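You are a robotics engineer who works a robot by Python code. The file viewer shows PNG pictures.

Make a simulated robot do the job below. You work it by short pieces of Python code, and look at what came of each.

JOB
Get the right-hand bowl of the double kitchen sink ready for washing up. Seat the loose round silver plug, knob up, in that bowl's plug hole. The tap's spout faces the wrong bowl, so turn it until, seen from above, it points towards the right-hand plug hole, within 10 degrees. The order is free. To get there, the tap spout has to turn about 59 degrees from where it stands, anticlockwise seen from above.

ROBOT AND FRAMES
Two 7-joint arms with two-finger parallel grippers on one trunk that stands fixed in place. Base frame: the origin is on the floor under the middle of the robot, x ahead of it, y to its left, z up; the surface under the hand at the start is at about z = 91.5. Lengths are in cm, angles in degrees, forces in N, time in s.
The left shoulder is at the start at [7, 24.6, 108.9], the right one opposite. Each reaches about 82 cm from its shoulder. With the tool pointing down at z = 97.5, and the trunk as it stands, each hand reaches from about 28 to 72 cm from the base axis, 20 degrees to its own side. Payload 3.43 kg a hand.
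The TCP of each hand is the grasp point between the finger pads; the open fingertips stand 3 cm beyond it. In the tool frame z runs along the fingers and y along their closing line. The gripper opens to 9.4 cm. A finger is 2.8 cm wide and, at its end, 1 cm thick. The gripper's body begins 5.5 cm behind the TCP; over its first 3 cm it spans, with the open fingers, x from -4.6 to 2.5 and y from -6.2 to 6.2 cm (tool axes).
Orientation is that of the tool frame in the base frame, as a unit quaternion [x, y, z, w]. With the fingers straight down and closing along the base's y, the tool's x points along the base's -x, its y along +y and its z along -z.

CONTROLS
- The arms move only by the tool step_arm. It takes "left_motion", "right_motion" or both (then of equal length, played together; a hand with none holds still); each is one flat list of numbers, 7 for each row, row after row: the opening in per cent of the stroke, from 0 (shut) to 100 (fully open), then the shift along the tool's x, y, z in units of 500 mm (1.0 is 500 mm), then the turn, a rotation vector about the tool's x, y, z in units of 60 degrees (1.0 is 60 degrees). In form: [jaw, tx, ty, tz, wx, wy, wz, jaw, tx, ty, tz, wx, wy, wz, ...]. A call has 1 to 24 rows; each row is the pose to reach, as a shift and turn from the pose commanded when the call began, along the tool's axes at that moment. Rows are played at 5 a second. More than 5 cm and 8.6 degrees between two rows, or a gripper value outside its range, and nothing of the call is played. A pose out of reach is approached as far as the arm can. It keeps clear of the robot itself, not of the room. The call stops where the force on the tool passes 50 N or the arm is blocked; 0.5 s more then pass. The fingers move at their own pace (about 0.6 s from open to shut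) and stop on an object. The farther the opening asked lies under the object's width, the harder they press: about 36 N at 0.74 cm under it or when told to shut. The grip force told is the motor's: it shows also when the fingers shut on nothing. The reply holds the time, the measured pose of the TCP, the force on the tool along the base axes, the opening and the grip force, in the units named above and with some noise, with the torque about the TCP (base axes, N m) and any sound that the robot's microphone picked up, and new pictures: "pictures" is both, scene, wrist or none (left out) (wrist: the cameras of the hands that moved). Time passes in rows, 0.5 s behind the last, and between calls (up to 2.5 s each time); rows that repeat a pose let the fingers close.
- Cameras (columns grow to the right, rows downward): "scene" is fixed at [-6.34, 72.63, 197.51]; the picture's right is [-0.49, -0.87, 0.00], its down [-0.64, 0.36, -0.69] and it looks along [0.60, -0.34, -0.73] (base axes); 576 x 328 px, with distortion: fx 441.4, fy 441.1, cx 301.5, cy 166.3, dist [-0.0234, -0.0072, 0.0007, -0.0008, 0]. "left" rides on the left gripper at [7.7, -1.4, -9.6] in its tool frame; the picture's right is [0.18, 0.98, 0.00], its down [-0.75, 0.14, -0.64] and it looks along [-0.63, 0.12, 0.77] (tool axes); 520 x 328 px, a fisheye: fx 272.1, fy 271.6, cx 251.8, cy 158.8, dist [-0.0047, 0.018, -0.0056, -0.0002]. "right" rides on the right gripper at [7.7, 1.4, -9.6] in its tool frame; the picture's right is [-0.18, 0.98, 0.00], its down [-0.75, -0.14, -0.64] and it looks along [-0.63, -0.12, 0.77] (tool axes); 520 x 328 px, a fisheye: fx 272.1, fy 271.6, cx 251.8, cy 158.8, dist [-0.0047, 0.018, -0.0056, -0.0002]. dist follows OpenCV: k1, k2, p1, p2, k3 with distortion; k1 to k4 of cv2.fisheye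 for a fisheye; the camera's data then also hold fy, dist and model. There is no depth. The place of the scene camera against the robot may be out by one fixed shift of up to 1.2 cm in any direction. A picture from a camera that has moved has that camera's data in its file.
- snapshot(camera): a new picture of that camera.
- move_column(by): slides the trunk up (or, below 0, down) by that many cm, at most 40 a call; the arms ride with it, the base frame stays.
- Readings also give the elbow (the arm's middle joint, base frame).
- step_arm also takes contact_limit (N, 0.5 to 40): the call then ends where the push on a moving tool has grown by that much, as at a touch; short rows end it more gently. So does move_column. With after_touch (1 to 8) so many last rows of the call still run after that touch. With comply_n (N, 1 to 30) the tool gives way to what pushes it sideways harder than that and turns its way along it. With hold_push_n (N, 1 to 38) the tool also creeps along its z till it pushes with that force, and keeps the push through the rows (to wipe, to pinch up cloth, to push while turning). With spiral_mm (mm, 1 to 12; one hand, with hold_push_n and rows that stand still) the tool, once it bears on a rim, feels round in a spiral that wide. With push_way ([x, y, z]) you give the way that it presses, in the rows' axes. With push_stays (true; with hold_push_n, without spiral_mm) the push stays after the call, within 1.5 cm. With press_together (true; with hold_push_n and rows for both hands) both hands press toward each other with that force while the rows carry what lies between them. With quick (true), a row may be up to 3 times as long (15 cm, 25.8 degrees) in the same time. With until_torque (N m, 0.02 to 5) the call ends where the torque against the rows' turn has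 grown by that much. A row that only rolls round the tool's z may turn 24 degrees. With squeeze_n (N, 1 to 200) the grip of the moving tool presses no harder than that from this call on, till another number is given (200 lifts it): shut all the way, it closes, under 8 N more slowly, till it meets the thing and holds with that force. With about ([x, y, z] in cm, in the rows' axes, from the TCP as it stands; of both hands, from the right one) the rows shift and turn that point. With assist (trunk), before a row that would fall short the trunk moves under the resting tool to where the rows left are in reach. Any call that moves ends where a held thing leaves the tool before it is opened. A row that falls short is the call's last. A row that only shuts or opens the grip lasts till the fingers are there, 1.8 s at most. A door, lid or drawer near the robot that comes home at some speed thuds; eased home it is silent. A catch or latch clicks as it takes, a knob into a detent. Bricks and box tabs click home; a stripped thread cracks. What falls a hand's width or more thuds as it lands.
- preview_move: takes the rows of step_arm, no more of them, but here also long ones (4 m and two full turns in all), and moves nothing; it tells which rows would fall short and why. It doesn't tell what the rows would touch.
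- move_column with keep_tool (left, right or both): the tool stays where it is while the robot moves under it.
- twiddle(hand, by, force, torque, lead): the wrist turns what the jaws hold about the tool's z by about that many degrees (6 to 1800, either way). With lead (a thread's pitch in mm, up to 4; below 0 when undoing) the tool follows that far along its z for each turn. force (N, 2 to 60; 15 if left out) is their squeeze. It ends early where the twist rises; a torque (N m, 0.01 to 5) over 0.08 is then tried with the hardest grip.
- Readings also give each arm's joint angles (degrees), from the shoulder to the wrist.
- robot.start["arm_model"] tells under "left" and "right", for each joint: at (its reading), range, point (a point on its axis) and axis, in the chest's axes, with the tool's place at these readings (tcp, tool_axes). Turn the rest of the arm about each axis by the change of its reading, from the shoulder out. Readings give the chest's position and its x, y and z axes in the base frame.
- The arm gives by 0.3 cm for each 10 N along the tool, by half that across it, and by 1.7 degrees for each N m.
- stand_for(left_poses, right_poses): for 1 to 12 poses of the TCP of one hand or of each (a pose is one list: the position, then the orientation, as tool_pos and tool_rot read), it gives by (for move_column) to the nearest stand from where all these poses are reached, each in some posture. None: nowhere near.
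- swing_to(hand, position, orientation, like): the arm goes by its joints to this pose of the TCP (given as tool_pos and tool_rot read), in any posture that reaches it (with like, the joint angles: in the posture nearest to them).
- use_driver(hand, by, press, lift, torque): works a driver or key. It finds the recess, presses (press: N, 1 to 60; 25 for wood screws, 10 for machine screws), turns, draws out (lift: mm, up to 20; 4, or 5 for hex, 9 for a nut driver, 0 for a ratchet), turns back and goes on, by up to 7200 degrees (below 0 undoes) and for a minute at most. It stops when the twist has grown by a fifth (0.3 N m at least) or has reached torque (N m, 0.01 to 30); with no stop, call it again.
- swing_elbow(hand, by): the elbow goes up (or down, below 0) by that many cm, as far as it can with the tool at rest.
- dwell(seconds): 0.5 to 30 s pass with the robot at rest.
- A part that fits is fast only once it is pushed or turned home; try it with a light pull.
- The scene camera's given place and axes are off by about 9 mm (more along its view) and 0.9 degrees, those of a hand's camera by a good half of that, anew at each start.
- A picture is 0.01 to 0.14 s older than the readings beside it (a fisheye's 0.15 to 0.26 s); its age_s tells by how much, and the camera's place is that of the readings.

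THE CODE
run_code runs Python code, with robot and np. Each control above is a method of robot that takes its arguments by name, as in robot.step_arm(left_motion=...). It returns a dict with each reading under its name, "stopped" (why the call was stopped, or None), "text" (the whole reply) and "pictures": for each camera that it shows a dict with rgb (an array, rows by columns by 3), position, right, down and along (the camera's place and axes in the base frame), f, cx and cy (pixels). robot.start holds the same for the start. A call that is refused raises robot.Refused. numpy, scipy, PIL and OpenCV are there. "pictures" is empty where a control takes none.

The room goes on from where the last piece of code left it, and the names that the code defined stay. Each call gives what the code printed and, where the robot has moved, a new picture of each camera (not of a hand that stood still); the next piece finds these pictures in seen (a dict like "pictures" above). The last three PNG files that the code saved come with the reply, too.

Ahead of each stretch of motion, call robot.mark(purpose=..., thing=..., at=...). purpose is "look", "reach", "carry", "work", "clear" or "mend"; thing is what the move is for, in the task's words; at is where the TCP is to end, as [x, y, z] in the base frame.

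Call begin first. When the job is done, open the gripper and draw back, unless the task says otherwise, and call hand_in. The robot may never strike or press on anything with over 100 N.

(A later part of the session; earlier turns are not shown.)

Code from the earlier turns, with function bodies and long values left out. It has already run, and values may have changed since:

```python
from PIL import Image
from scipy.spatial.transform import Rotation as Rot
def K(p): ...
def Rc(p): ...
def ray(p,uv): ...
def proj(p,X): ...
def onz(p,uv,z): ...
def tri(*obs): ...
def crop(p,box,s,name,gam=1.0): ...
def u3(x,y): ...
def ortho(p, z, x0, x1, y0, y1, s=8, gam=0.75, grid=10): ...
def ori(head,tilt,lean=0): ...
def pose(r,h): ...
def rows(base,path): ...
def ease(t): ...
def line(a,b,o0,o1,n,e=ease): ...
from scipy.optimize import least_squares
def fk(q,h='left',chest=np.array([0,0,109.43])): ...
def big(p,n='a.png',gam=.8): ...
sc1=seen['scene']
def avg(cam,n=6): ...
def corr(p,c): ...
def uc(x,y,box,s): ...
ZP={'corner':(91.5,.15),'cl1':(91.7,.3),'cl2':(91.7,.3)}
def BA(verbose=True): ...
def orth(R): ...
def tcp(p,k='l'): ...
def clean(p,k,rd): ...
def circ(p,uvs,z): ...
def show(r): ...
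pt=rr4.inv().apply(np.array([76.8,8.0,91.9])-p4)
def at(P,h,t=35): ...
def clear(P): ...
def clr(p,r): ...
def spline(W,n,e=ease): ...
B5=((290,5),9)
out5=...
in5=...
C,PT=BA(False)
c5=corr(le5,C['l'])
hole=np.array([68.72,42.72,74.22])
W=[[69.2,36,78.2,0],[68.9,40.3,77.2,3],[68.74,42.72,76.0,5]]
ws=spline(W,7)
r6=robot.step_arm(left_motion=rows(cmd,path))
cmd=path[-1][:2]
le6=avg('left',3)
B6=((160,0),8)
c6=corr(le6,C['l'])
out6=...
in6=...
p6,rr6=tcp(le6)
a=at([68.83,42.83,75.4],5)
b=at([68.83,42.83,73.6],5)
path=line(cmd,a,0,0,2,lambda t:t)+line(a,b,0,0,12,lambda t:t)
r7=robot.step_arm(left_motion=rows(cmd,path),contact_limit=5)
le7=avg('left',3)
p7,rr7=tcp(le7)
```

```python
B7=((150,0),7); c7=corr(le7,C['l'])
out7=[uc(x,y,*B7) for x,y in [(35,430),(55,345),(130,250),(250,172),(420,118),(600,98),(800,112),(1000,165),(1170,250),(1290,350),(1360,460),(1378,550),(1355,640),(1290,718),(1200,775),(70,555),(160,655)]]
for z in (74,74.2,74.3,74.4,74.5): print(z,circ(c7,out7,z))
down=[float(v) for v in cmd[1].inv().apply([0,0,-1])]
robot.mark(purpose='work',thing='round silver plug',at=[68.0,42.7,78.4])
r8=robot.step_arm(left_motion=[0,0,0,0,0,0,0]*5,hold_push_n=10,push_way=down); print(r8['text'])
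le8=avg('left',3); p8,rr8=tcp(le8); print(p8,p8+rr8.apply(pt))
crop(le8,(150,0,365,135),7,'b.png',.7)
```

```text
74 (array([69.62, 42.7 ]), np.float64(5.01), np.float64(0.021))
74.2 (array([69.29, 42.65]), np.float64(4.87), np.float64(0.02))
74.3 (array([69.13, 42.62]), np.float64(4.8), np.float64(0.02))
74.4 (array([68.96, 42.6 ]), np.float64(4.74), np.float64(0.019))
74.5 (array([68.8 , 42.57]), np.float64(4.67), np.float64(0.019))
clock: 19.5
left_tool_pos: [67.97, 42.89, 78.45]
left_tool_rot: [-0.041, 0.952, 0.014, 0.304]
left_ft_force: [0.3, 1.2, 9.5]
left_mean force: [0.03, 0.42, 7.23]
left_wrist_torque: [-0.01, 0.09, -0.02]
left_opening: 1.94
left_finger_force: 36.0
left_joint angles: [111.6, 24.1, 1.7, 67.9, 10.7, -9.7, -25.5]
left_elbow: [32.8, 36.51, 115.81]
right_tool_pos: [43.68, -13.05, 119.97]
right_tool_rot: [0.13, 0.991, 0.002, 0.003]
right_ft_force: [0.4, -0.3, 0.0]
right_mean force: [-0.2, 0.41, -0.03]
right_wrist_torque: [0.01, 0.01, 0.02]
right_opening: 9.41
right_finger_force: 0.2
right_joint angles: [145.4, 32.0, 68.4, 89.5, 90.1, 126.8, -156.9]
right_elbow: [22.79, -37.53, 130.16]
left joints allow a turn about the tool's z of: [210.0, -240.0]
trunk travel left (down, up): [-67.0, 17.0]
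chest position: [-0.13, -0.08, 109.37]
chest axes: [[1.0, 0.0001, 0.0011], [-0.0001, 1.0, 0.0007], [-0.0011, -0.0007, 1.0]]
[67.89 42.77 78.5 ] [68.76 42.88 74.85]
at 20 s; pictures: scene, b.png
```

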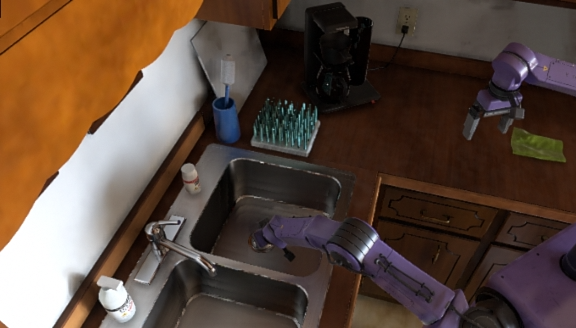

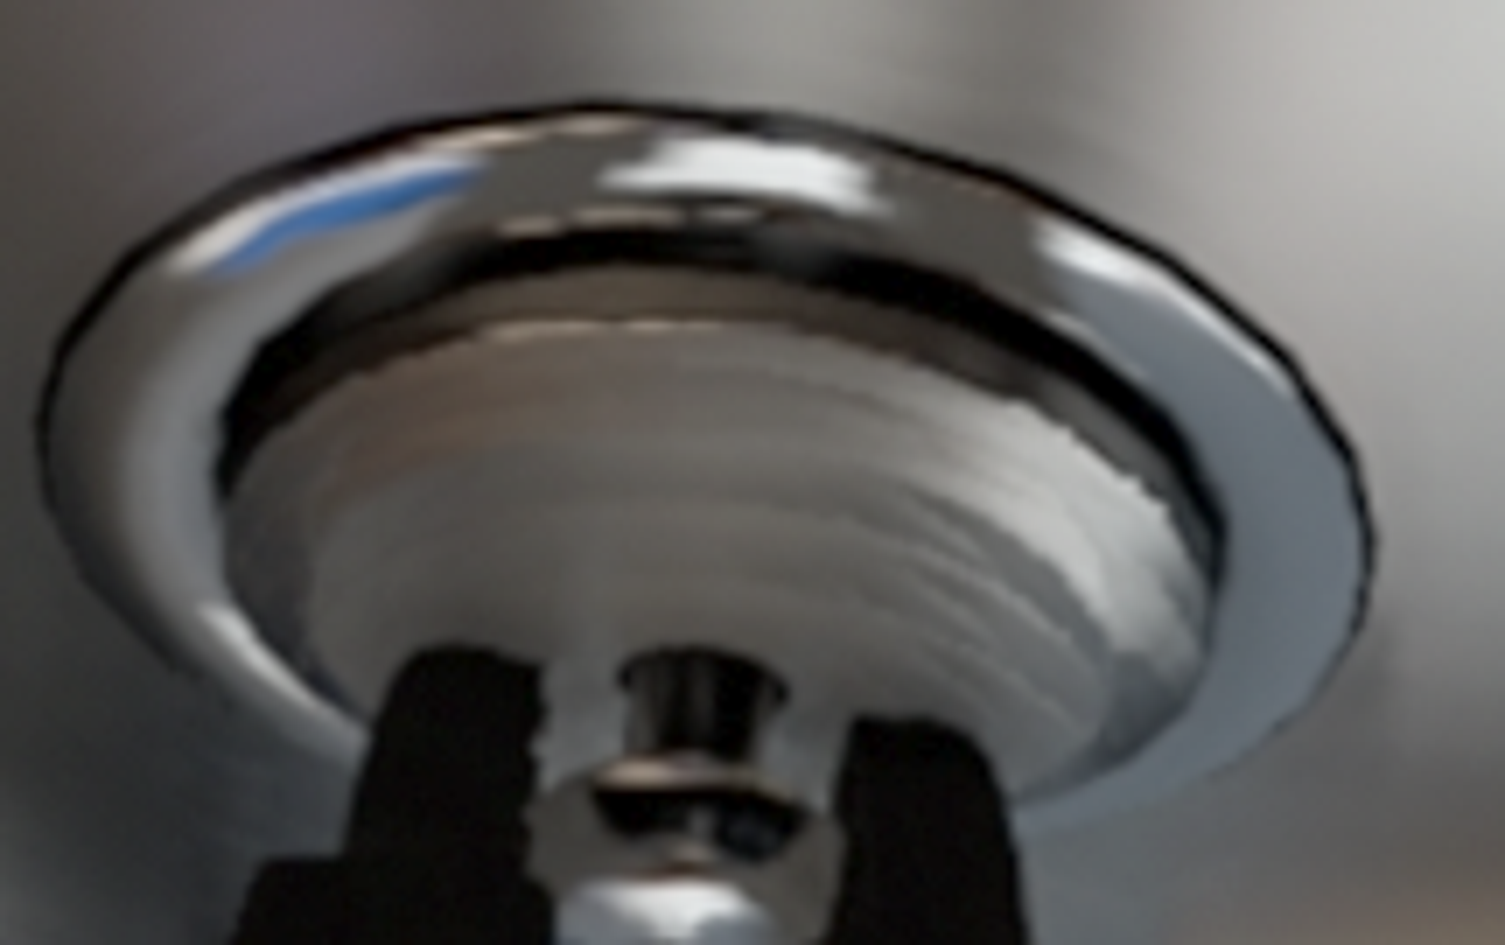

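```python
cen5=[uc(x,y,*B5) for x,y in [(428,480),(460,395),(550,320),(720,278),(880,295),(990,355),(1036,450),(1010,545),(930,605),(800,648),(660,652),(540,618),(460,560)]]
for z in (74.2,74.35,74.5): print(z,circ(c5,out5,z)[:2],circ(c5,in5,z)[:2],circ(c5,cen5,z))
rim7=[uc(x,y,*B7) for x,y in [(220,545),(240,470),(330,385),(480,330),(650,320),(820,333),(1020,402),(1140,487),(1205,590),(1205,660),(1150,735),(1050,795),(245,625),(300,685)]]
bot7=[uc(x,y,*B7) for x,y in [(380,318),(480,282),(620,260),(780,275),(900,305),(1030,360),(1130,430),(1190,510)]]
for z in (74.86,): print('rim',circ(c7,rim7,z))
for z in (74.3,74.4,74.5,74.6):
    P=np.array([onz(c7,uv,z)[:2] for uv in bot7]); print(z,np.linalg.norm(P-circ(c7,rim7,74.86)[0],axis=1))
Z=ZP; ZP={}; BA(False); ZP=Z
Image.fromarray(ortho(c7,74.4,62,76,36,50,60,grid=1)).save('a.png')
crop(seen['scene'],(240,220,290,260),20,'b.png',.7)
```

```text
74.2 (array([68.75, 42.73]), np.float64(4.71)) (array([68.68, 42.75]), np.float64(3.12)) (array([68.93, 42.9 ]), np.float64(2.12), np.float64(0.014))
74.35 (array([68.59, 42.62]), np.float64(4.65)) (array([68.52, 42.64]), np.float64(3.07)) (array([68.77, 42.78]), np.float64(2.09), np.float64(0.014))
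74.5 (array([68.43, 42.51]), np.float64(4.58)) (array([68.36, 42.53]), np.float64(3.03)) (array([68.61, 42.67]), np.float64(2.06), np.float64(0.013))
rim (array([68.84, 42.72]), np.float64(3.43), np.float64(0.02))
74.3 [3.27 3.25 3.27 3.22 3.21 3.24 3.3  3.36]
74.4 [3.35 3.35 3.38 3.33 3.32 3.33 3.37 3.39]
74.5 [3.43 3.45 3.49 3.45 3.43 3.43 3.44 3.43]
74.6 [3.51 3.55 3.61 3.57 3.55 3.53 3.51 3.47]
{'s': array([-0.01, -0.05,  1.12, -0.86,  0.9 , -0.1 ]), 'l': array([ 0.26, -0.14,  1.25, -0.04,  0.03, -0.03]), 'r': array([ 0.09, -0.31,  0.54,  0.1 , -0.17, -0.01])} [1.34 2.93 0.08]
hole [68.77 42.73 74.17] [0.28 0.18 0.25]
knob [77.21  7.83 93.33] [0.33 0.07 0.22]
red [ 91.56 -15.33  93.07] [0.34 0.23 0.16]
corner [63.29  3.07 91.33] [0.24 0.13 0.27]
cl1 [ 47.88 -41.59  91.76] [0.28 0.6  0.63]
cl2 [ 36.12 -54.52  91.6 ] [0.23 1.01 0.88]
cl3 [ 56.93 -52.59  91.65] [0.56 1.45 1.05]
plate1 [75.66 63.31 92.25] [0.66 0.29 0.59]
plate2 [78.83 66.03 91.78] [0.69 0.31 0.6 ]
socket [106.97 -39.22 108.  ] [0.57 0.57 0.21]
stem [77.19  7.78 91.89] [0.56 0.1  0.39]
at 20 s; pictures: a.png, b.png
```

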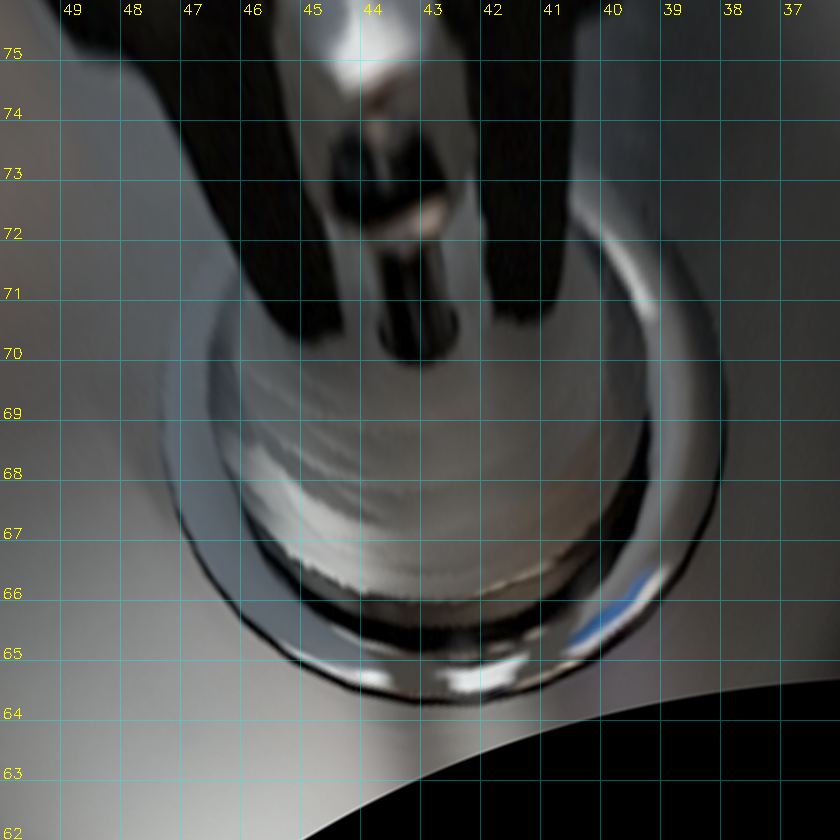

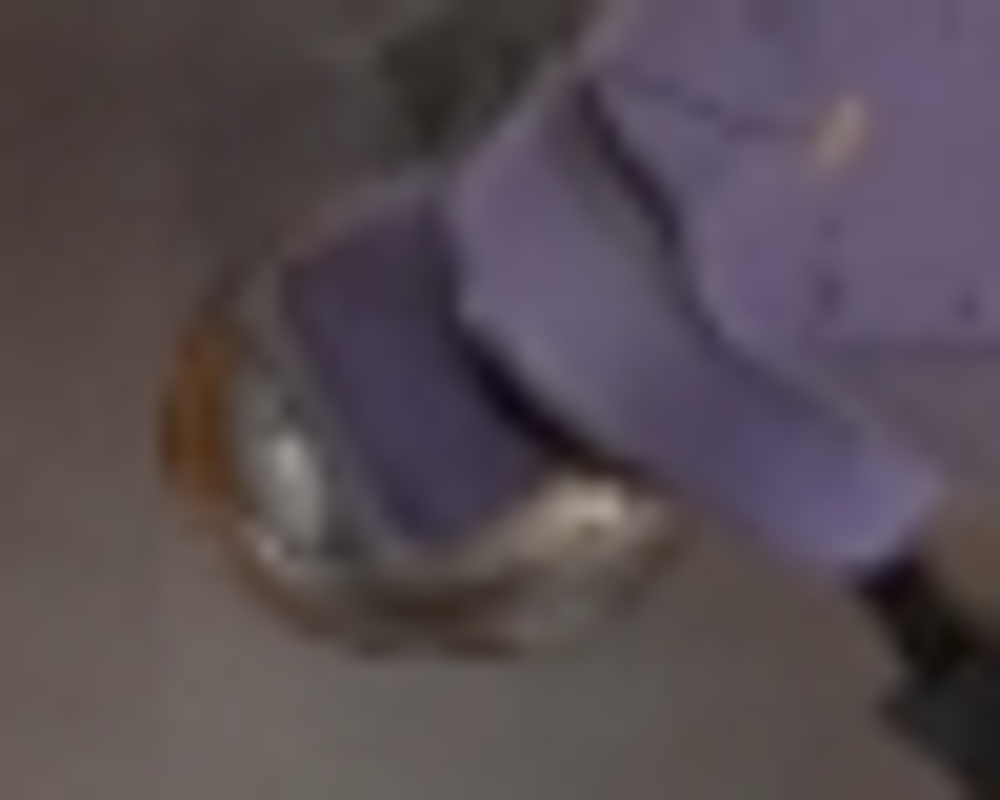

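```python
r_=ori(5,35); cmd=(np.array([67.98,42.75,78.4]),r_)
up=(cmd[0]+np.array([-3.6,.2,6.3]),r_)
path=[(cmd[0]+[0,0,.1],r_,3.5),(cmd[0]+[0,0,.15],r_,4.0),(cmd[0]+[0,0,.2],r_,4.5)]
robot.mark(purpose='clear',thing='round silver plug',at=[float(v) for v in up[0]])
r9=robot.step_arm(left_motion=rows(cmd,[(cmd[0],r_,4.0)])); show(r9)
if r9['left_opening']>3:
    r9=robot.step_arm(left_motion=rows(cmd,line(cmd,up,4,5,5))); show(r9); cmd=up
le9=avg('left',3); print(tcp(le9)[0],cmd[0]); crop(le9,(170,0,340,100),8,'b.png',.7)
```

```text
{'stopped': None, 'clock': 20.9, 'left_tool_pos': [67.98, 42.92, 78.48], 'left_tool_rot': [-0.042, 0.952, 0.013, 0.303], 'left_ft_force': [-0.1, -0.5, 1.4], 'left_wrist_torque': [-0.03, -0.03, 0.02], 'left_opening': 4.03, 'left_finger_force': 0.1, 'left_joint angles': [111.9, 24.1, 1.5, 68.3, 10.7, -9.8, -25.4], 'left_elbow': [32.52, 36.5, 116.32], 'chest position': [0.06, 0.05, 109.25]}
{'stopped': None, 'clock': 22.4, 'left_tool_pos': [64.31, 43.01, 84.1], 'left_tool_rot': [-0.041, 0.953, 0.012, 0.301], 'left_ft_force': [0.3, 0.3, 0.5], 'left_wrist_torque': [0.01, -0.03, -0.03], 'left_opening': 5.03, 'left_finger_force': 0.1, 'left_joint angles': [127.3, 24.8, -4.5, 83.6, 9.2, -8.6, -25.6], 'left_elbow': [29.81, 37.08, 122.53], 'chest position': [0.06, 0.04, 109.24]}
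[64.4  43.04 84.3 ] [64.38 42.95 84.7 ]
at 22 s; pictures: scene, left, b.png
```

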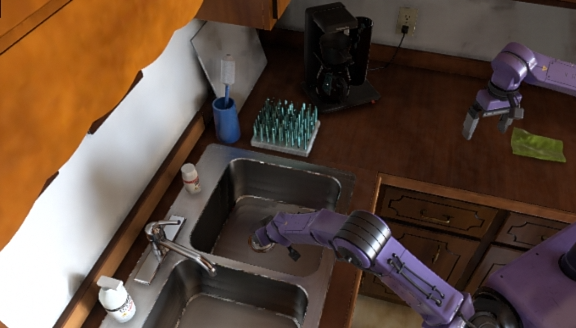

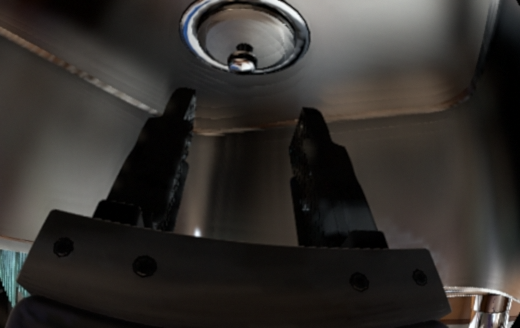

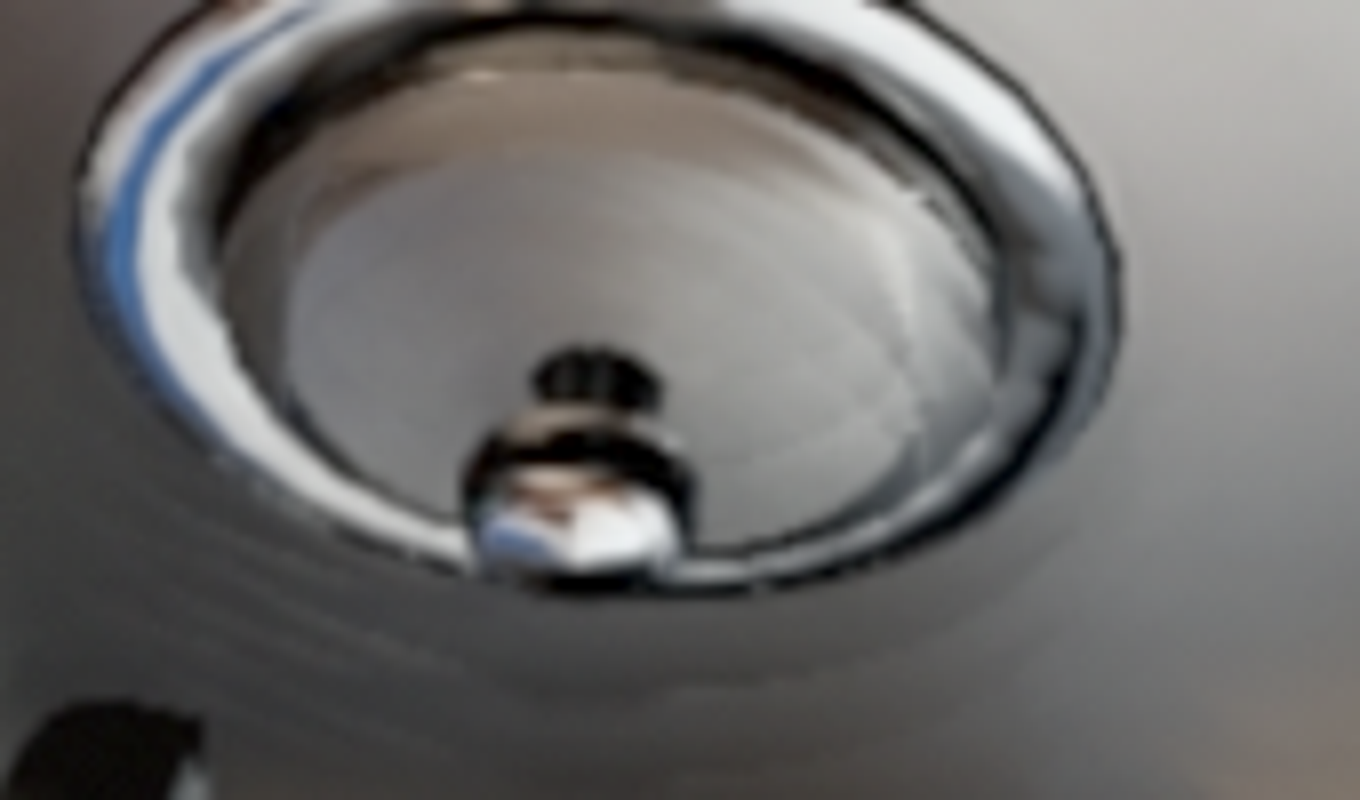

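```python
cmd=(cmd[0]-[0,0,.3],cmd[1])
cs=corr(sc1,C['s']); BT=((125,200),12)
pc=np.array([onz(cs,uc(x,y,*BT),92.3) for x,y in [(560,178),(722,212),(292,995),(108,945)]]); print(pc,pc.mean(0))
ax=pc.mean(0)[:2]; tgt=np.degrees(np.arctan2(*(hole[:2]-ax)[::-1])); print('target',tgt)
def onplane(p,uv,ang):
    o,d=ray(p,uv); n=np.array([-np.sin(np.radians(ang)),np.cos(np.radians(ang)),0]); X=o+d*((np.r_[ax,0]-o)@n)/(d@n); return X,round(np.linalg.norm(X[:2]-ax),1)
a0=tgt-59
for n,xy in (('root',(450,510)),('mid',(680,612)),('bend',(880,700)),('tip',(1055,840)),('end',(1055,885))): print(n,onplane(cs,uc(*xy,*BT),a0))
print('lever',onplane(cs,uc(650,267,*BT),-135))
G=np.array([*(ax+14.5*np.array([np.cos(np.radians(a0)),np.sin(np.radians(a0))])),99]); rt=ori(a0+180,35,-20); pre=(G-12*rt.apply([0,0,1]),rt); print(G,pre[0])
W=[[*cmd[0],5,35,0],[61,44.5,96,8,35,-2],[55,53,106.5,19,35,-11],[*pre[0],a0+180,35,-20]]
ws=spline(W,16); path=[(w[:3],ori(*w[3:]),5+2.5*(i+1)/16) for i,w in enumerate(ws)]
print(np.min([clr(*p[:2]) for p in path],0))
def about(ps,d): Rz=Rot.from_euler('z',d,degrees=True); A=np.r_[ax,0]; return A+Rz.apply(ps[0]-A),Rz*ps[1]
gr=(G-1.2*rt.apply([0,0,1]),rt)
print(robot.preview_move(left_motion=rows(cmd,path+[(*gr,5)]+[(*about(gr,d),0) for d in (10,20,30,40,50,59,63)]))['text'])
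```

```text
[[78.56 66.1  92.3 ]
 [75.68 63.02 92.3 ]
 [60.49 78.16 92.3 ]
 [63.59 81.29 92.3 ]] [69.58 72.14 92.3 ]
target -91.6691264107737
root (array([68.25, 71.39, 95.66]), np.float64(1.5))
mid (array([62.02, 67.89, 97.45]), np.float64(8.7))
bend (array([56.91, 65.03, 98.94]), np.float64(14.5))
tip (array([53.14, 62.9 , 97.1 ]), np.float64(18.9))
end (array([53.48, 63.1 , 94.82]), np.float64(18.5))
lever (array([ 63.53,  66.09, 107.14]), np.float64(8.6))
[56.94 65.04 99.  ] [ 49.29  64.6  108.24]
[4.78 5.34 6.6  6.37]
every row is in reach
at 22 s; pictures: scene
```

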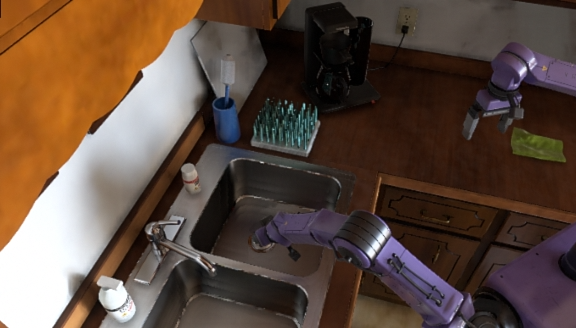

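```python
robot.mark(purpose='reach',thing='tap spout',at=[float(v) for v in gr[0]])
r10=robot.step_arm(left_motion=rows(cmd,path)); show(r10); cmd=path[-1][:2]
le10=avg('left',3); print(tcp(le10)[0],cmd[0]); big(le10)
```

```text
{'stopped': None, 'clock': 26.0, 'left_tool_pos': [49.41, 64.71, 107.87], 'left_tool_rot': [-0.289, 0.895, -0.087, 0.328], 'left_ft_force': [-0.2, -0.6, 0.3], 'left_wrist_torque': [0.03, 0.02, 0.0], 'left_opening': 7.52, 'left_finger_force': 0.1, 'left_joint angles': [167.2, 31.1, -41.7, 81.2, 36.5, -49.9, -16.9], 'left_elbow': [14.42, 41.32, 131.68], 'chest position': [0.07, 0.04, 109.3]}
[ 49.42  64.63 107.87] [ 49.29  64.6  108.24]
at 26 s; pictures: scene, left, a.png
```

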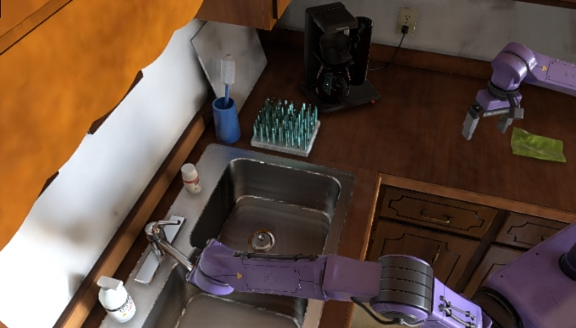

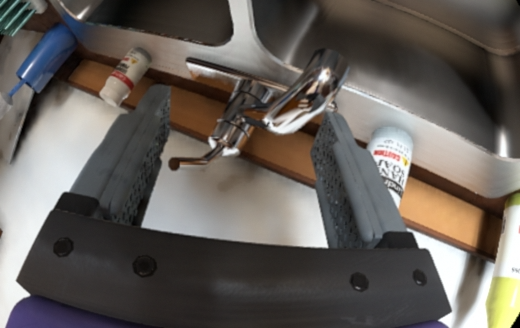

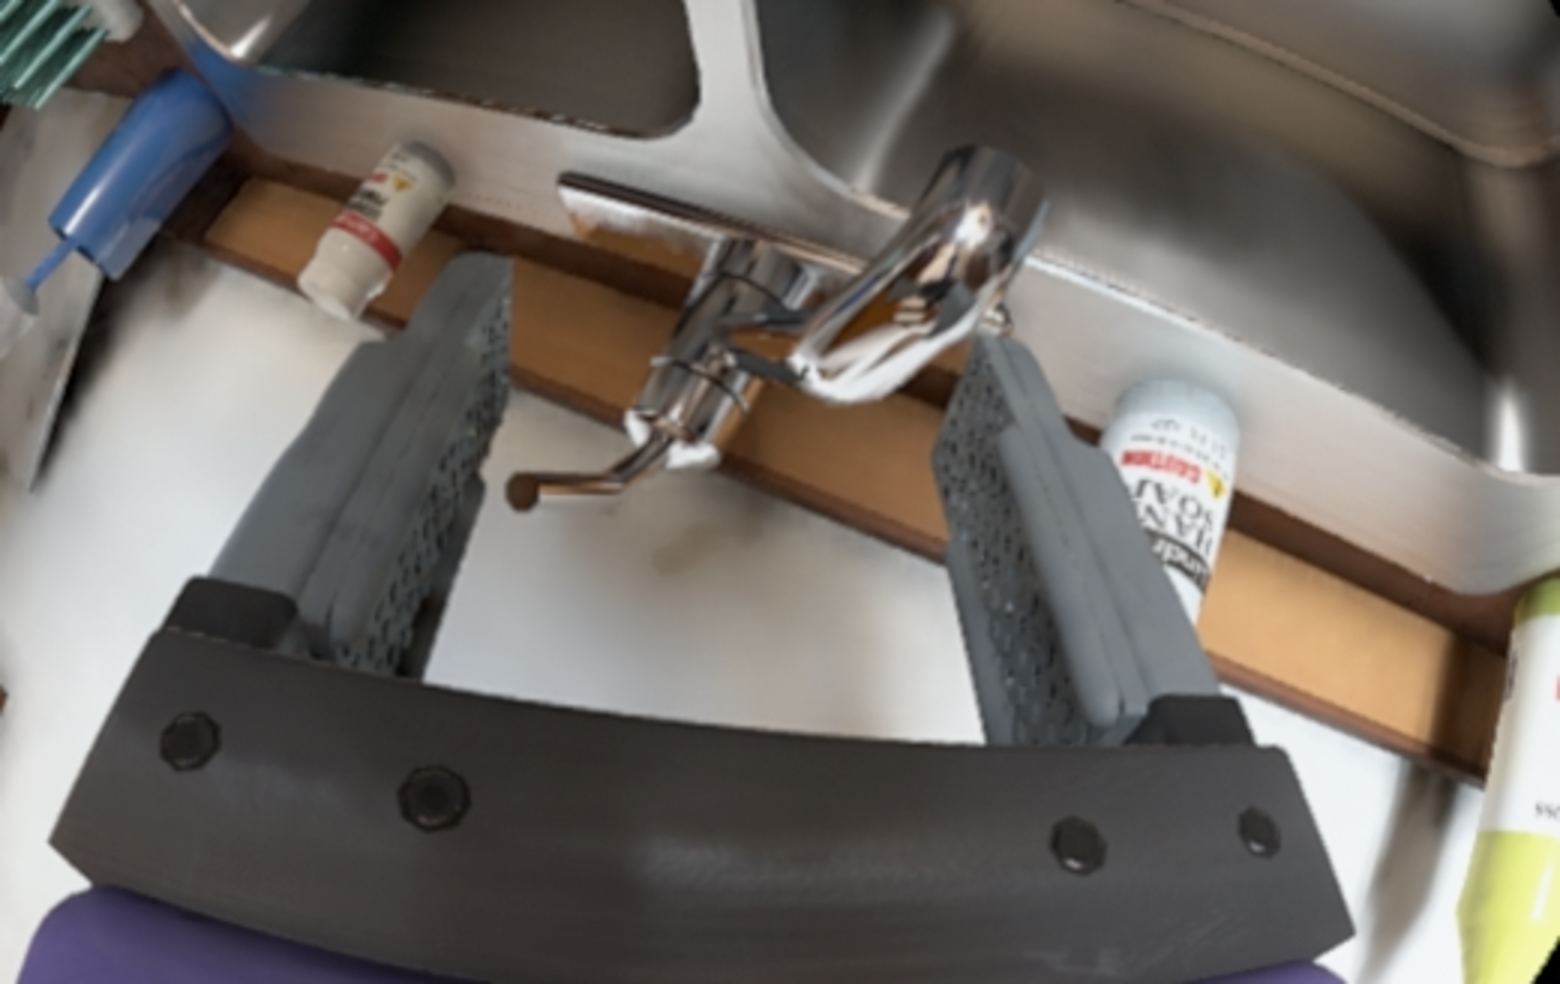

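```python
c10=corr(le10,C['l']); sc10=seen['scene']
for n,a,b in (('end',(1055,885),(992,185)),('tip',(1045,830),(965,250)),('bend',(880,700),(850,358)),('root',(450,510),(738,343)),('lever',(650,267),(521,491)),('plate',(722,212),(558,180)),('top',(335,325),(668,452))):
    X,e=tri((cs,uc(*a,*BT)),(c10,u3(*b))); d=X[:2]-ax; print(n,X,e,np.linalg.norm(d).round(1),np.degrees(np.arctan2(d[1],d[0])).round(1))
crop(le10,(160,35,365,180),7,'a.png'); crop(sc10,(125,200,235,295),12,'b.png',.8)
```

```text
end [ 47.28  64.21 103.87] [0.86, 0.86] 23.7 -160.4
tip [ 47.59  64.19 105.04] [1.08, 1.08] 23.4 -160.1
bend [ 52.24  66.15 104.52] [1.15, 1.15] 18.3 -160.9
root [66.69 71.51 97.64] [0.13, 0.13] 3.0 -167.6
lever [ 63.16  66.15 107.59] [0.02, 0.02] 8.8 -136.9
plate [75.59 63.06 92.4 ] [0.03, 0.03] 10.9 -56.5
top [ 69.08  72.24 102.2 ] [0.13, 0.13] 0.5 168.2
at 26 s; pictures: a.png, b.png
```

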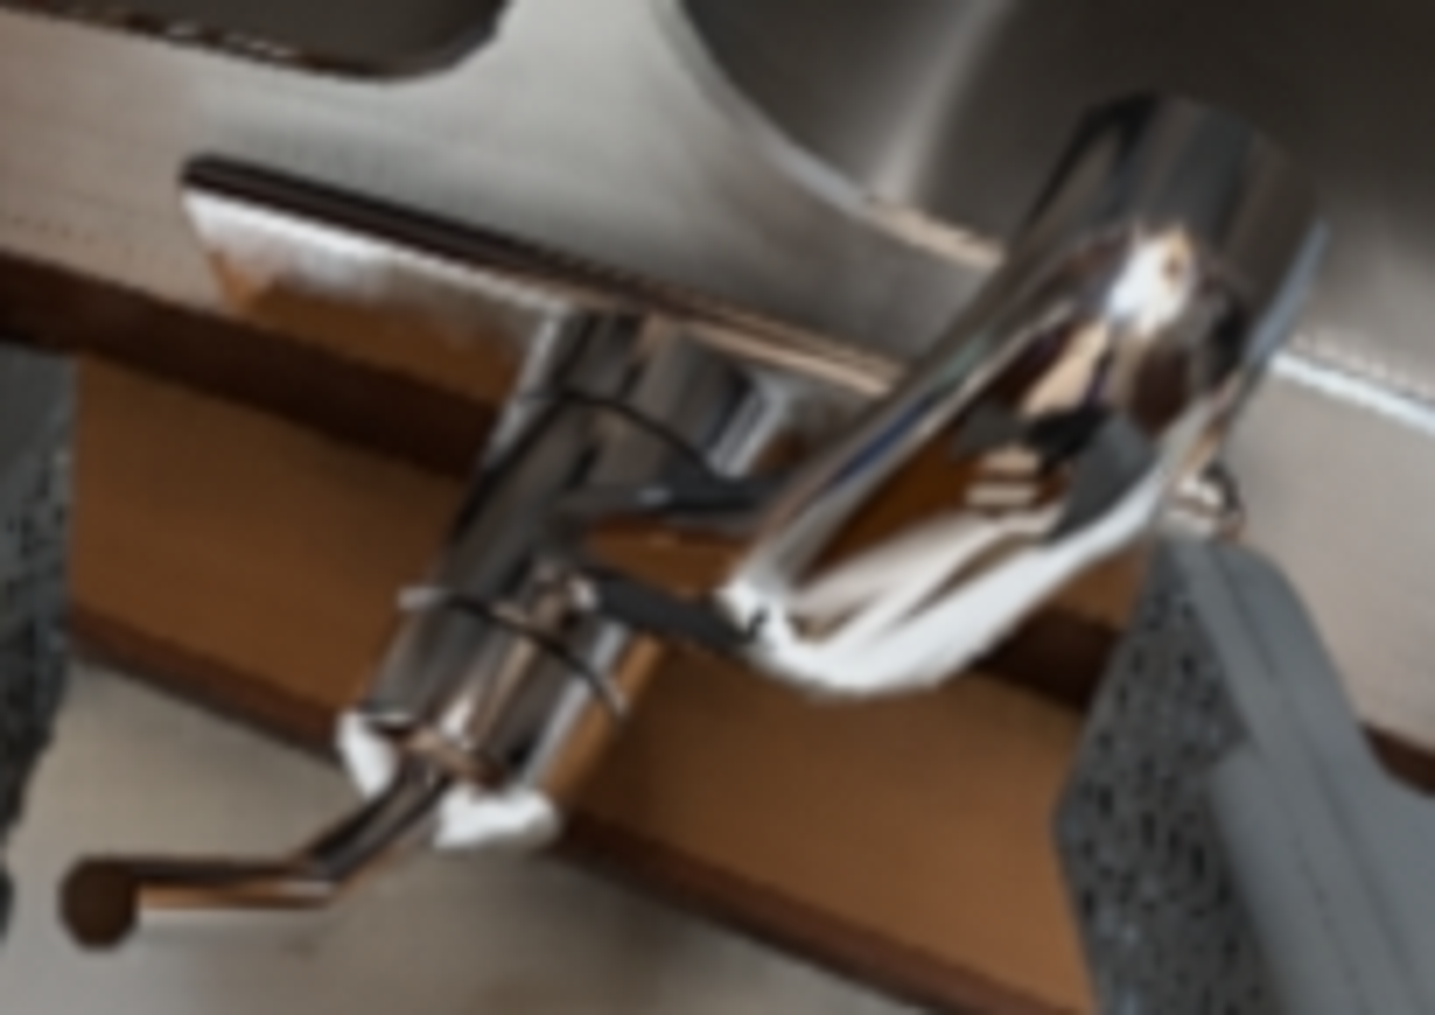

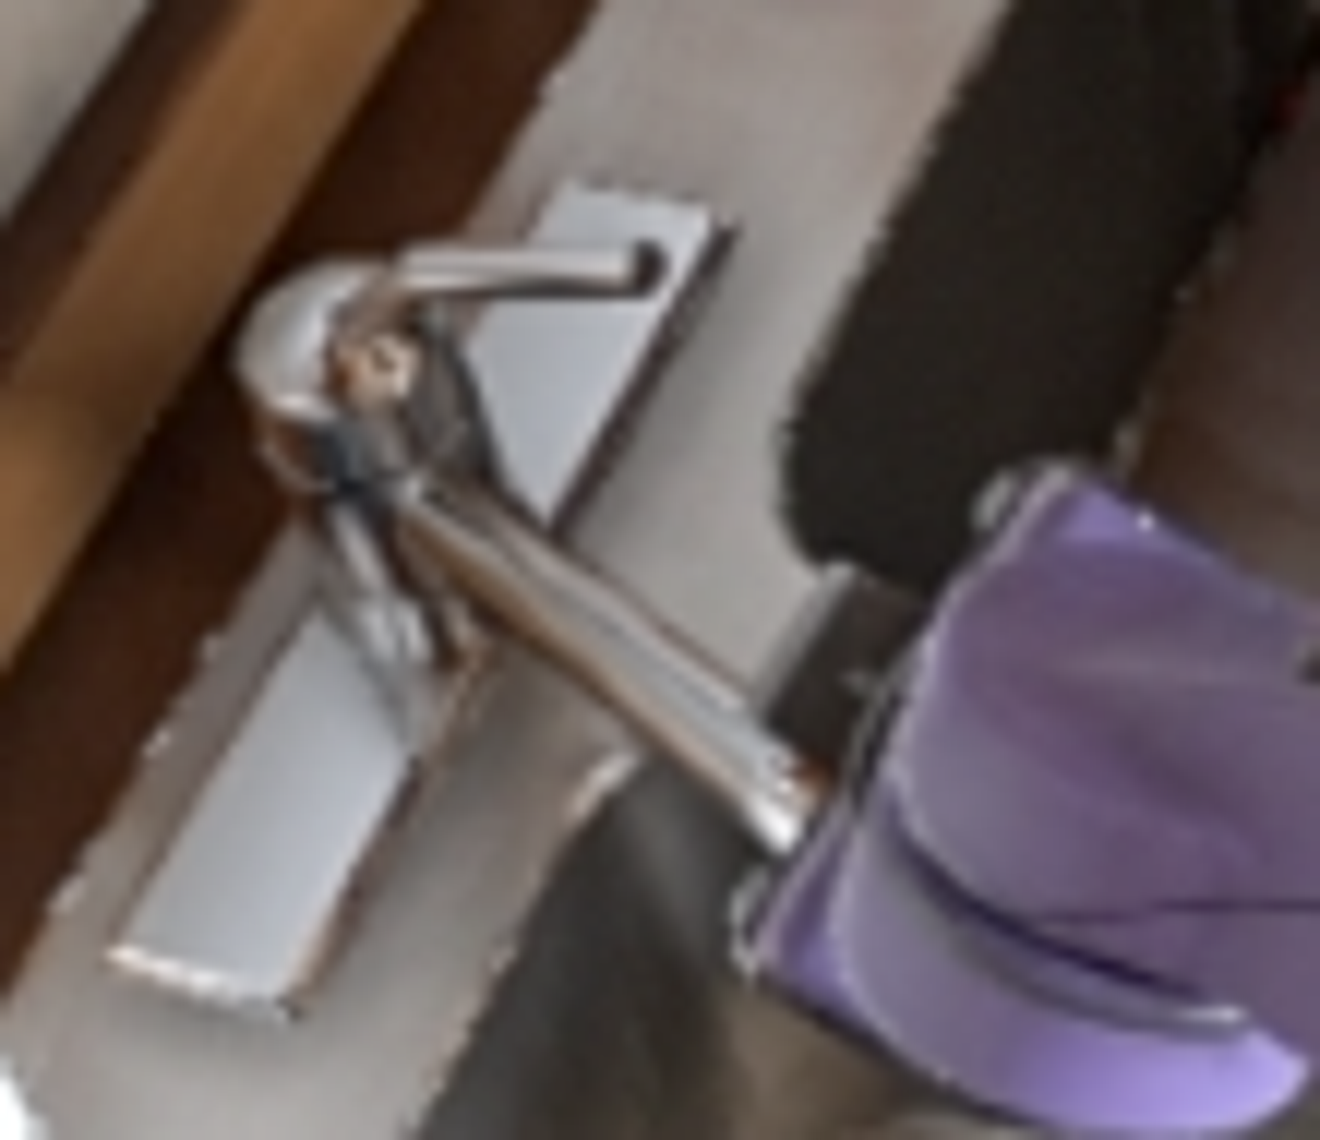

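```python
def sp(a,r,z,A=None):
    A=ax if A is None else A
    return np.array([A[0]+r*np.cos(np.radians(a)),A[1]+r*np.sin(np.radians(a)),z])
B10=((160,35),7)
def f(x):
    a0_,a1_,rb,zb,re,ze,axx,axy,z1,z2=x; A=(axx,axy)
    return np.r_[proj(cs,sp(a0_,rb,zb,A))[0]-uc(878,700,*BT),proj(cs,sp(a1_,rb,zb,A))[0]-uc(782,793,*BT),(proj(c10,sp(a1_,rb,zb,A))[0]-uc(850,590,*B10))/3,
        proj(cs,sp(a0_,re,ze,A))[0]-uc(1055,880,*BT),(proj(c10,sp(a1_,re,ze,A))[0]-uc(1198,185,*B10))/2,(axx-69.58)/.25,(axy-72.14)/.2,
        proj(c10,[axx,axy,z1])[0]-uc(520,665,*B10),proj(c10,[axx,axy,z2])[0]-uc(630,440,*B10)]
s=least_squares(f,[-155,-163,17,102,21,100,69.6,72.1,100,95]); print(s.x,s.fun)
a0_,a1_,rb,zb,re,ze=s.x[:6]; ax=s.x[6:8]
print('dia',np.linalg.norm(sp(a1_,re,ze)-c10['position'])*np.arccos(ray(c10,uc(1060,160,*B10))[1]@ray(c10,uc(1310,290,*B10))[1]))
print('bend',sp(a1_,rb,zb),'end',sp(a1_,re,ze),'before',sp(a0_,rb,zb))
for p,r,o in path[-7:]: print(p+r.apply([1.35,o/2+.8,3])-[0,0,.35])
p10,rr10=tcp(le10); print('in tool',rr10.inv().apply(sp(a1_,rb,zb)-p10),rr10.inv().apply(sp(a1_,re,ze)-p10))
print('target',np.degrees(np.arctan2(*(hole[:2]-ax)[::-1])))
```

```text
[-155.11 -164.28   16.71  102.94   20.82  100.07   69.45   72.33   98.94
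   93.85] [ 0.37  0.15 -0.18 -0.12 -0.37 -0.14 -0.21 -0.03  0.16  0.04 -0.51  0.95
 -1.25 -0.71  0.78  0.45]
dia 2.3155126899774707
bend [ 53.37  67.8  102.94] end [ 49.42  66.69 100.07] before [ 54.29  65.29 102.94]
[ 54.3   56.69 102.33]
[ 52.68  59.4  103.12]
[ 51.25  61.98 103.42]
[ 50.05  64.24 103.45]
[ 49.12  66.03 103.4 ]
[ 48.51  67.2  103.34]
[ 48.27  67.66 103.29]
in tool [-1.62  2.48  6.42] [3.   4.38 6.08]
target -91.41883246244115
at 26 s; pictures: none, as the robot has not moved
```

```python
cmd=(cmd[0]+[.1,0,-.25],cmd[1])
G=sp(a1_,16.5,102.8); rt=ori(a1_+180,35,-20); zt=rt.apply([0,0,1]); gr=(G-1.3*zt,rt)
W=[[*cmd[0],a0+180],[49.1,67.3,108.4,20],[*(G-5.5*zt),a1_+180.5],[*gr[0],a1_+180]]
ws=spline(W,11); path=[(w[:3],ori(w[3],35,-20),7.5-2.5*max(0,(i-5)/5)) for i,w in enumerate(ws)]
tube=np.array([sp(a1_,r,z) for r,z in ((10,100.3),(12,101.1),(14,101.9),(15.5,102.5),(16.7,102.9),(18,102.8),(19.2,102.4),(20.3,101.5),(20.8,100))])
for p,r,o in path:
    T=r.inv().apply(tube-p); d=np.c_[np.maximum(abs(T[:,0])-1.4,0),np.maximum(abs(abs(T[:,1])-o/2-.6)-.6,0),np.maximum(T[:,2]-3,0)]
    print(p,o,(np.linalg.norm(d,axis=1).min()-1.15).round(2))
robot.mark(purpose='reach',thing='tap spout',at=[float(v) for v in gr[0]])
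r11=robot.step_arm(left_motion=rows(cmd,path)); show(r11); cmd=path[-1][:2]
le11=avg('left',3); print(tcp(le11)[0],cmd[0]); big(le11); crop(avg('scene',3),(125,200,235,295),12,'b.png',.8)
```

```text
[ 49.33  64.82 108.07] 7.5 1.41
[ 49.18  65.43 108.27] 7.5 1.72
[ 49.04  66.31 108.48] 7.5 2.2
[ 49.09  67.27 108.41] 7.5 2.62
[ 49.57  68.09 107.77] 7.5 2.76
[ 50.3   68.57 106.79] 7.5 2.73
[ 51.04  68.65 105.85] 7.0 2.05
[ 51.71  68.49 105.04] 6.5 1.8
[ 52.26  68.26 104.39] 6.0 1.67
[ 52.62  68.08 103.96] 5.5 1.41
[ 52.75  68.01 103.8 ] 5.0 1.09
{'stopped': None, 'clock': 28.5, 'left_tool_pos': [52.53, 68.27, 103.83], 'left_tool_rot': [-0.181, 0.923, -0.125, 0.316], 'left_ft_force': [-0.6, 0.1, -0.1], 'left_wrist_torque': [-0.01, 0.0, -0.01], 'left_opening': 4.99, 'left_finger_force': 0.0, 'left_joint angles': [150.8, 43.3, -33.7, 58.4, 44.8, -66.2, -25.4], 'left_elbow': [19.11, 45.61, 124.83], 'chest position': [0.08, 0.07, 109.22]}
[ 52.59  68.15 103.84] [ 52.75  68.01 103.8 ]
at 29 s; pictures: scene, left, a.png, b.png
```

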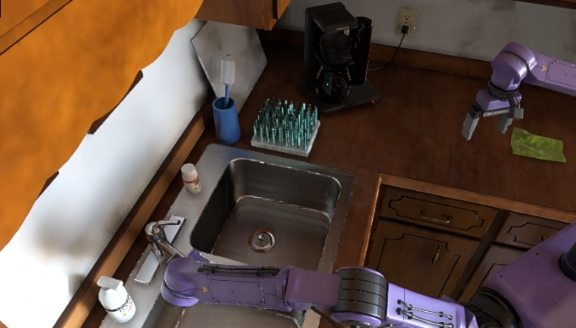

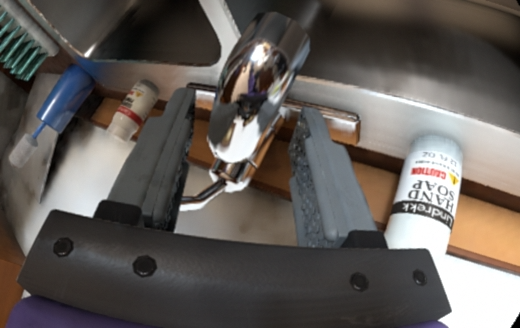

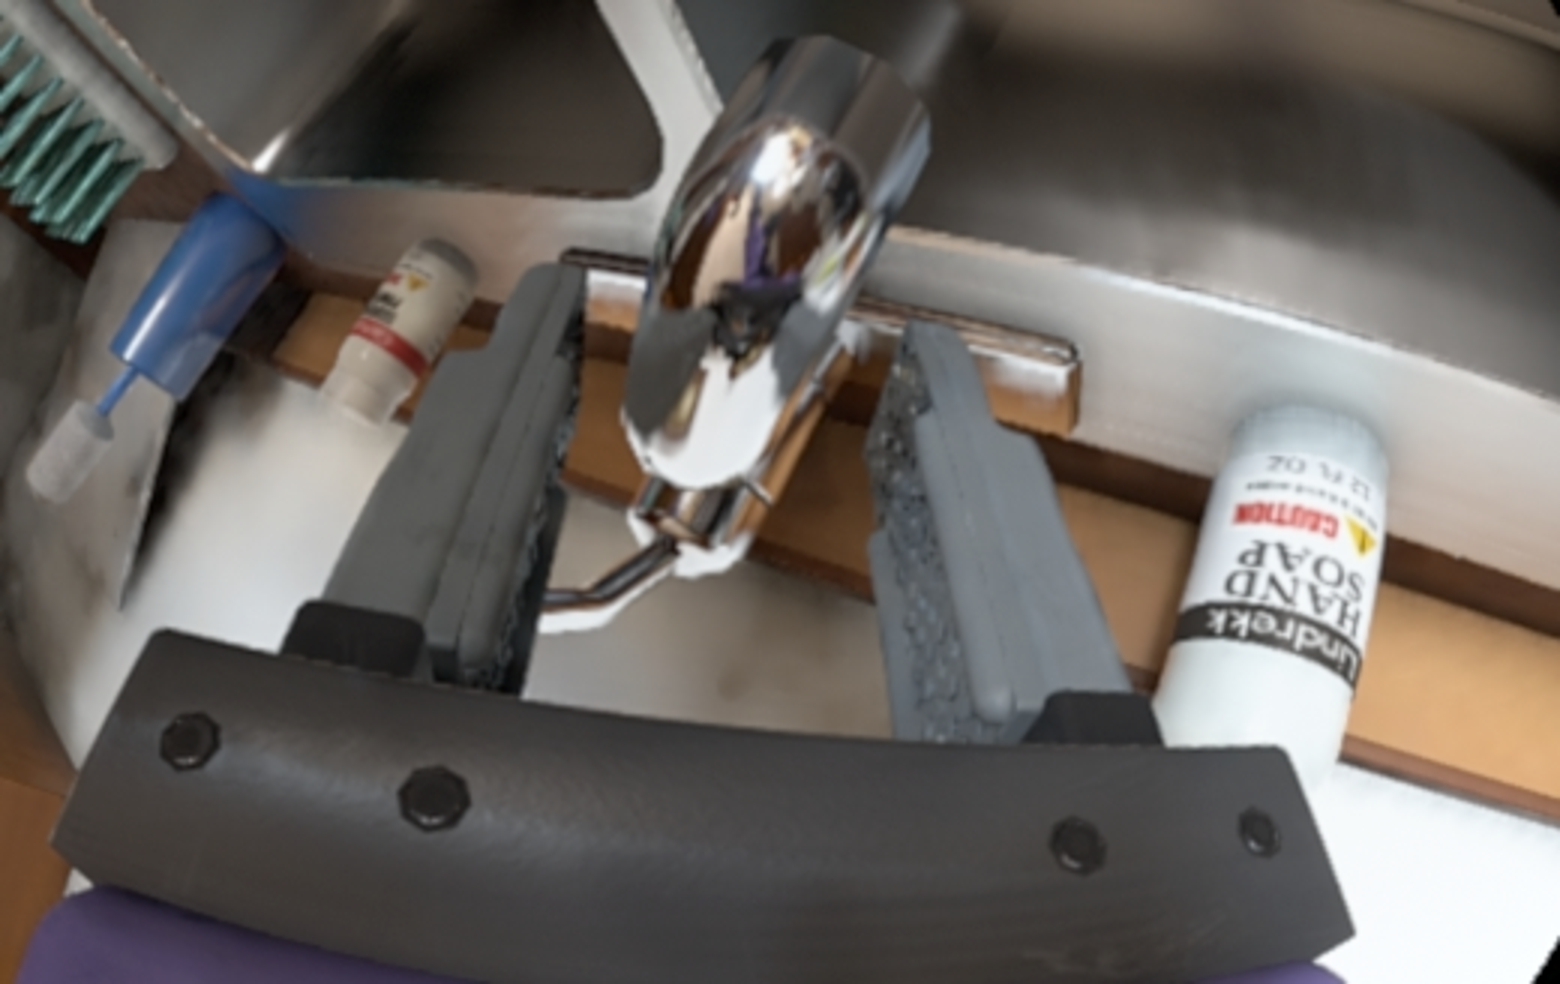

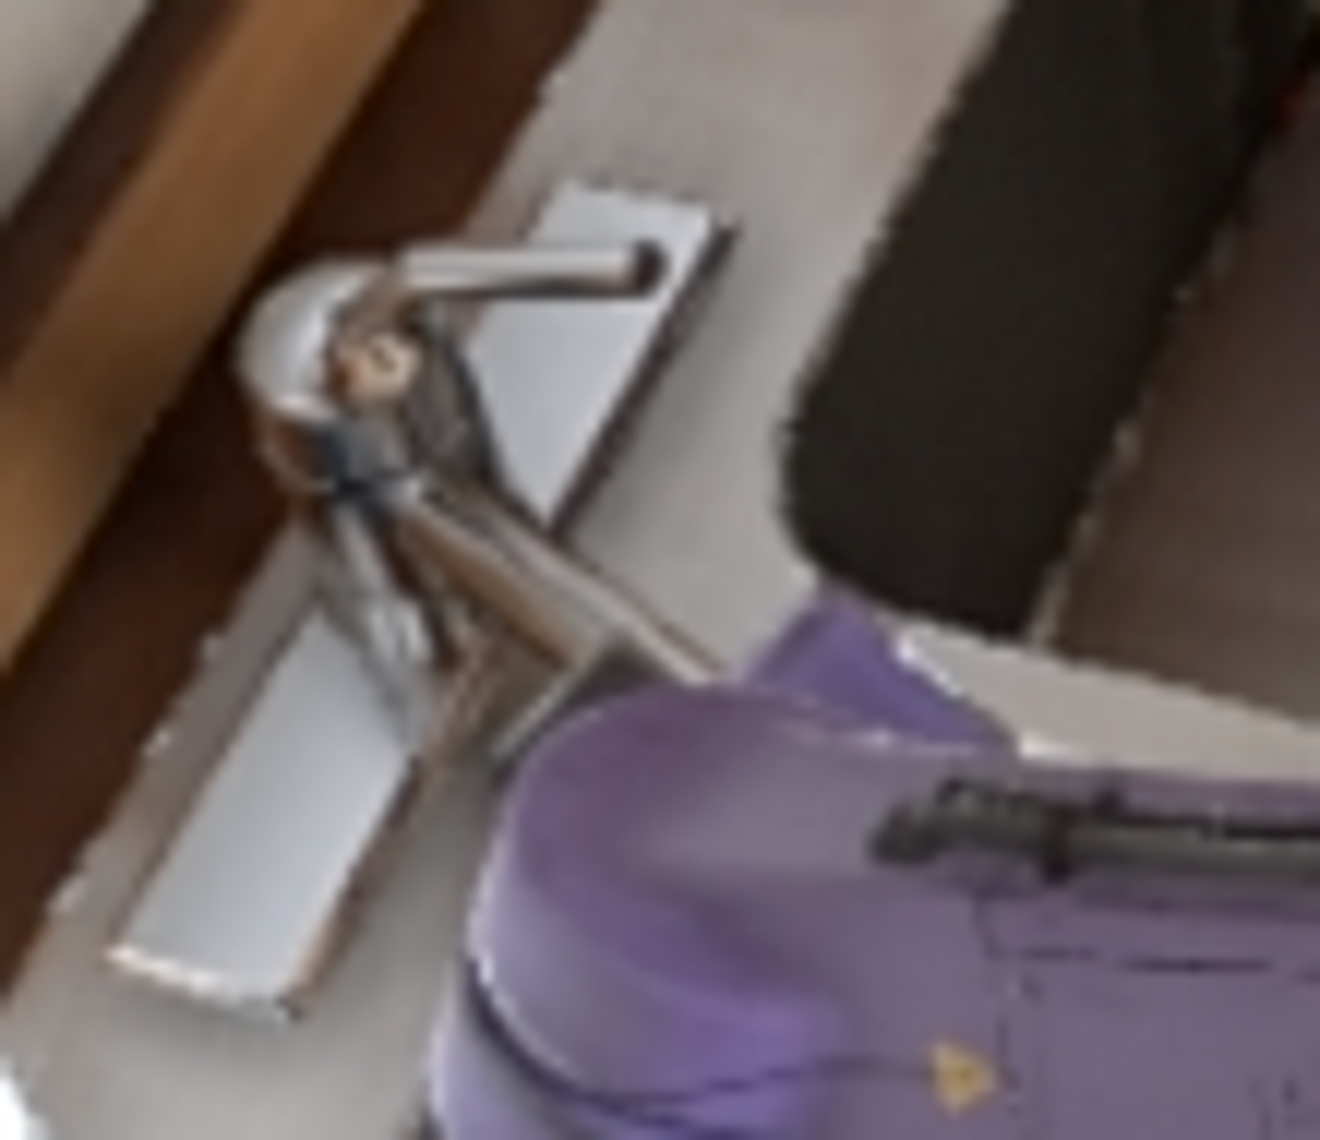

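```python
c11=corr(le11,C['l'])
X,e=tri((c10,uc(1198,185,*B10)),(c11,u3(845,88))); d=X[:2]-ax; print('end',X,e,np.linalg.norm(d),np.degrees(np.arctan2(d[1],d[0])))
print('top',tri((cs,uc(335,325,*BT)),(c10,u3(668,452)),(c11,u3(686,546))))
arc=[(*about(cmd,72*ease(i/22)),0) for i in range(1,23)]
print(robot.preview_move(left_motion=rows(cmd,arc))['text'])
r12=robot.step_arm(left_motion=[0,0,0,0,0,0,0],squeeze_n=12); show(r12)
```

```text
end [ 48.77  66.19 100.76] [0.06, 0.06] 21.57206989651451 -163.45853067239221
top (array([ 69.18,  72.32, 102.06]), [0.19, 0.11, 0.14])
every row is in reach
{'stopped': None, 'clock': 30.7, 'left_tool_pos': [52.5, 68.15, 103.85], 'left_tool_rot': [-0.186, 0.922, -0.122, 0.316], 'left_ft_force': [-1.4, 2.2, 1.3], 'left_wrist_torque': [0.09, 0.11, 0.32], 'left_opening': 2.66, 'left_finger_force': 9.3, 'left_joint angles': [150.9, 43.0, -33.9, 58.6, 44.7, -65.8, -24.9], 'left_elbow': [19.02, 45.75, 125.28], 'chest position': [0.04, 0.08, 109.22]}
at 31 s; pictures: scene, left
```

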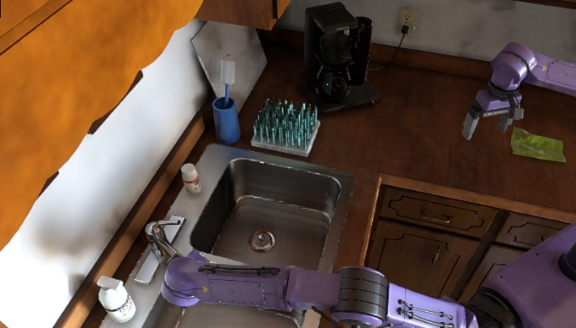

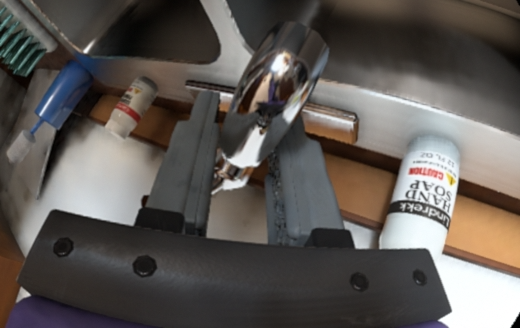

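```python
arc=[(*about(cmd,73*ease(i/22)),0) for i in range(1,23)]
robot.mark(purpose='work',thing='tap spout',at=[float(v) for v in arc[-1][0]])
r13=robot.step_arm(left_motion=rows(cmd,arc)); show(r13); cmd=arc[-1][:2]
le13=avg('left',3); sc13=avg('scene',3); print(tcp(le13)[0],cmd[0]); big(le13); crop(sc13,(125,170,265,295),9,'b.png',.8)
```

```text
{'stopped': None, 'clock': 35.3, 'left_tool_pos': [68.23, 55.15, 103.92], 'left_tool_rot': [0.699, -0.631, -0.092, -0.325], 'left_ft_force': [-4.4, 1.5, 1.7], 'left_wrist_torque': [-0.18, 0.18, 0.55], 'left_opening': 2.74, 'left_finger_force': 13.2, 'left_joint angles': [112.0, -1.3, -59.2, 44.5, 47.8, -61.7, 84.8], 'left_elbow': [34.55, 26.49, 118.67], 'chest position': [-0.14, -0.0, 109.33]}
[ 68.19  55.12 103.95] [ 68.7  55.1 103.8]
at 35 s; pictures: scene, left, a.png, b.png
```

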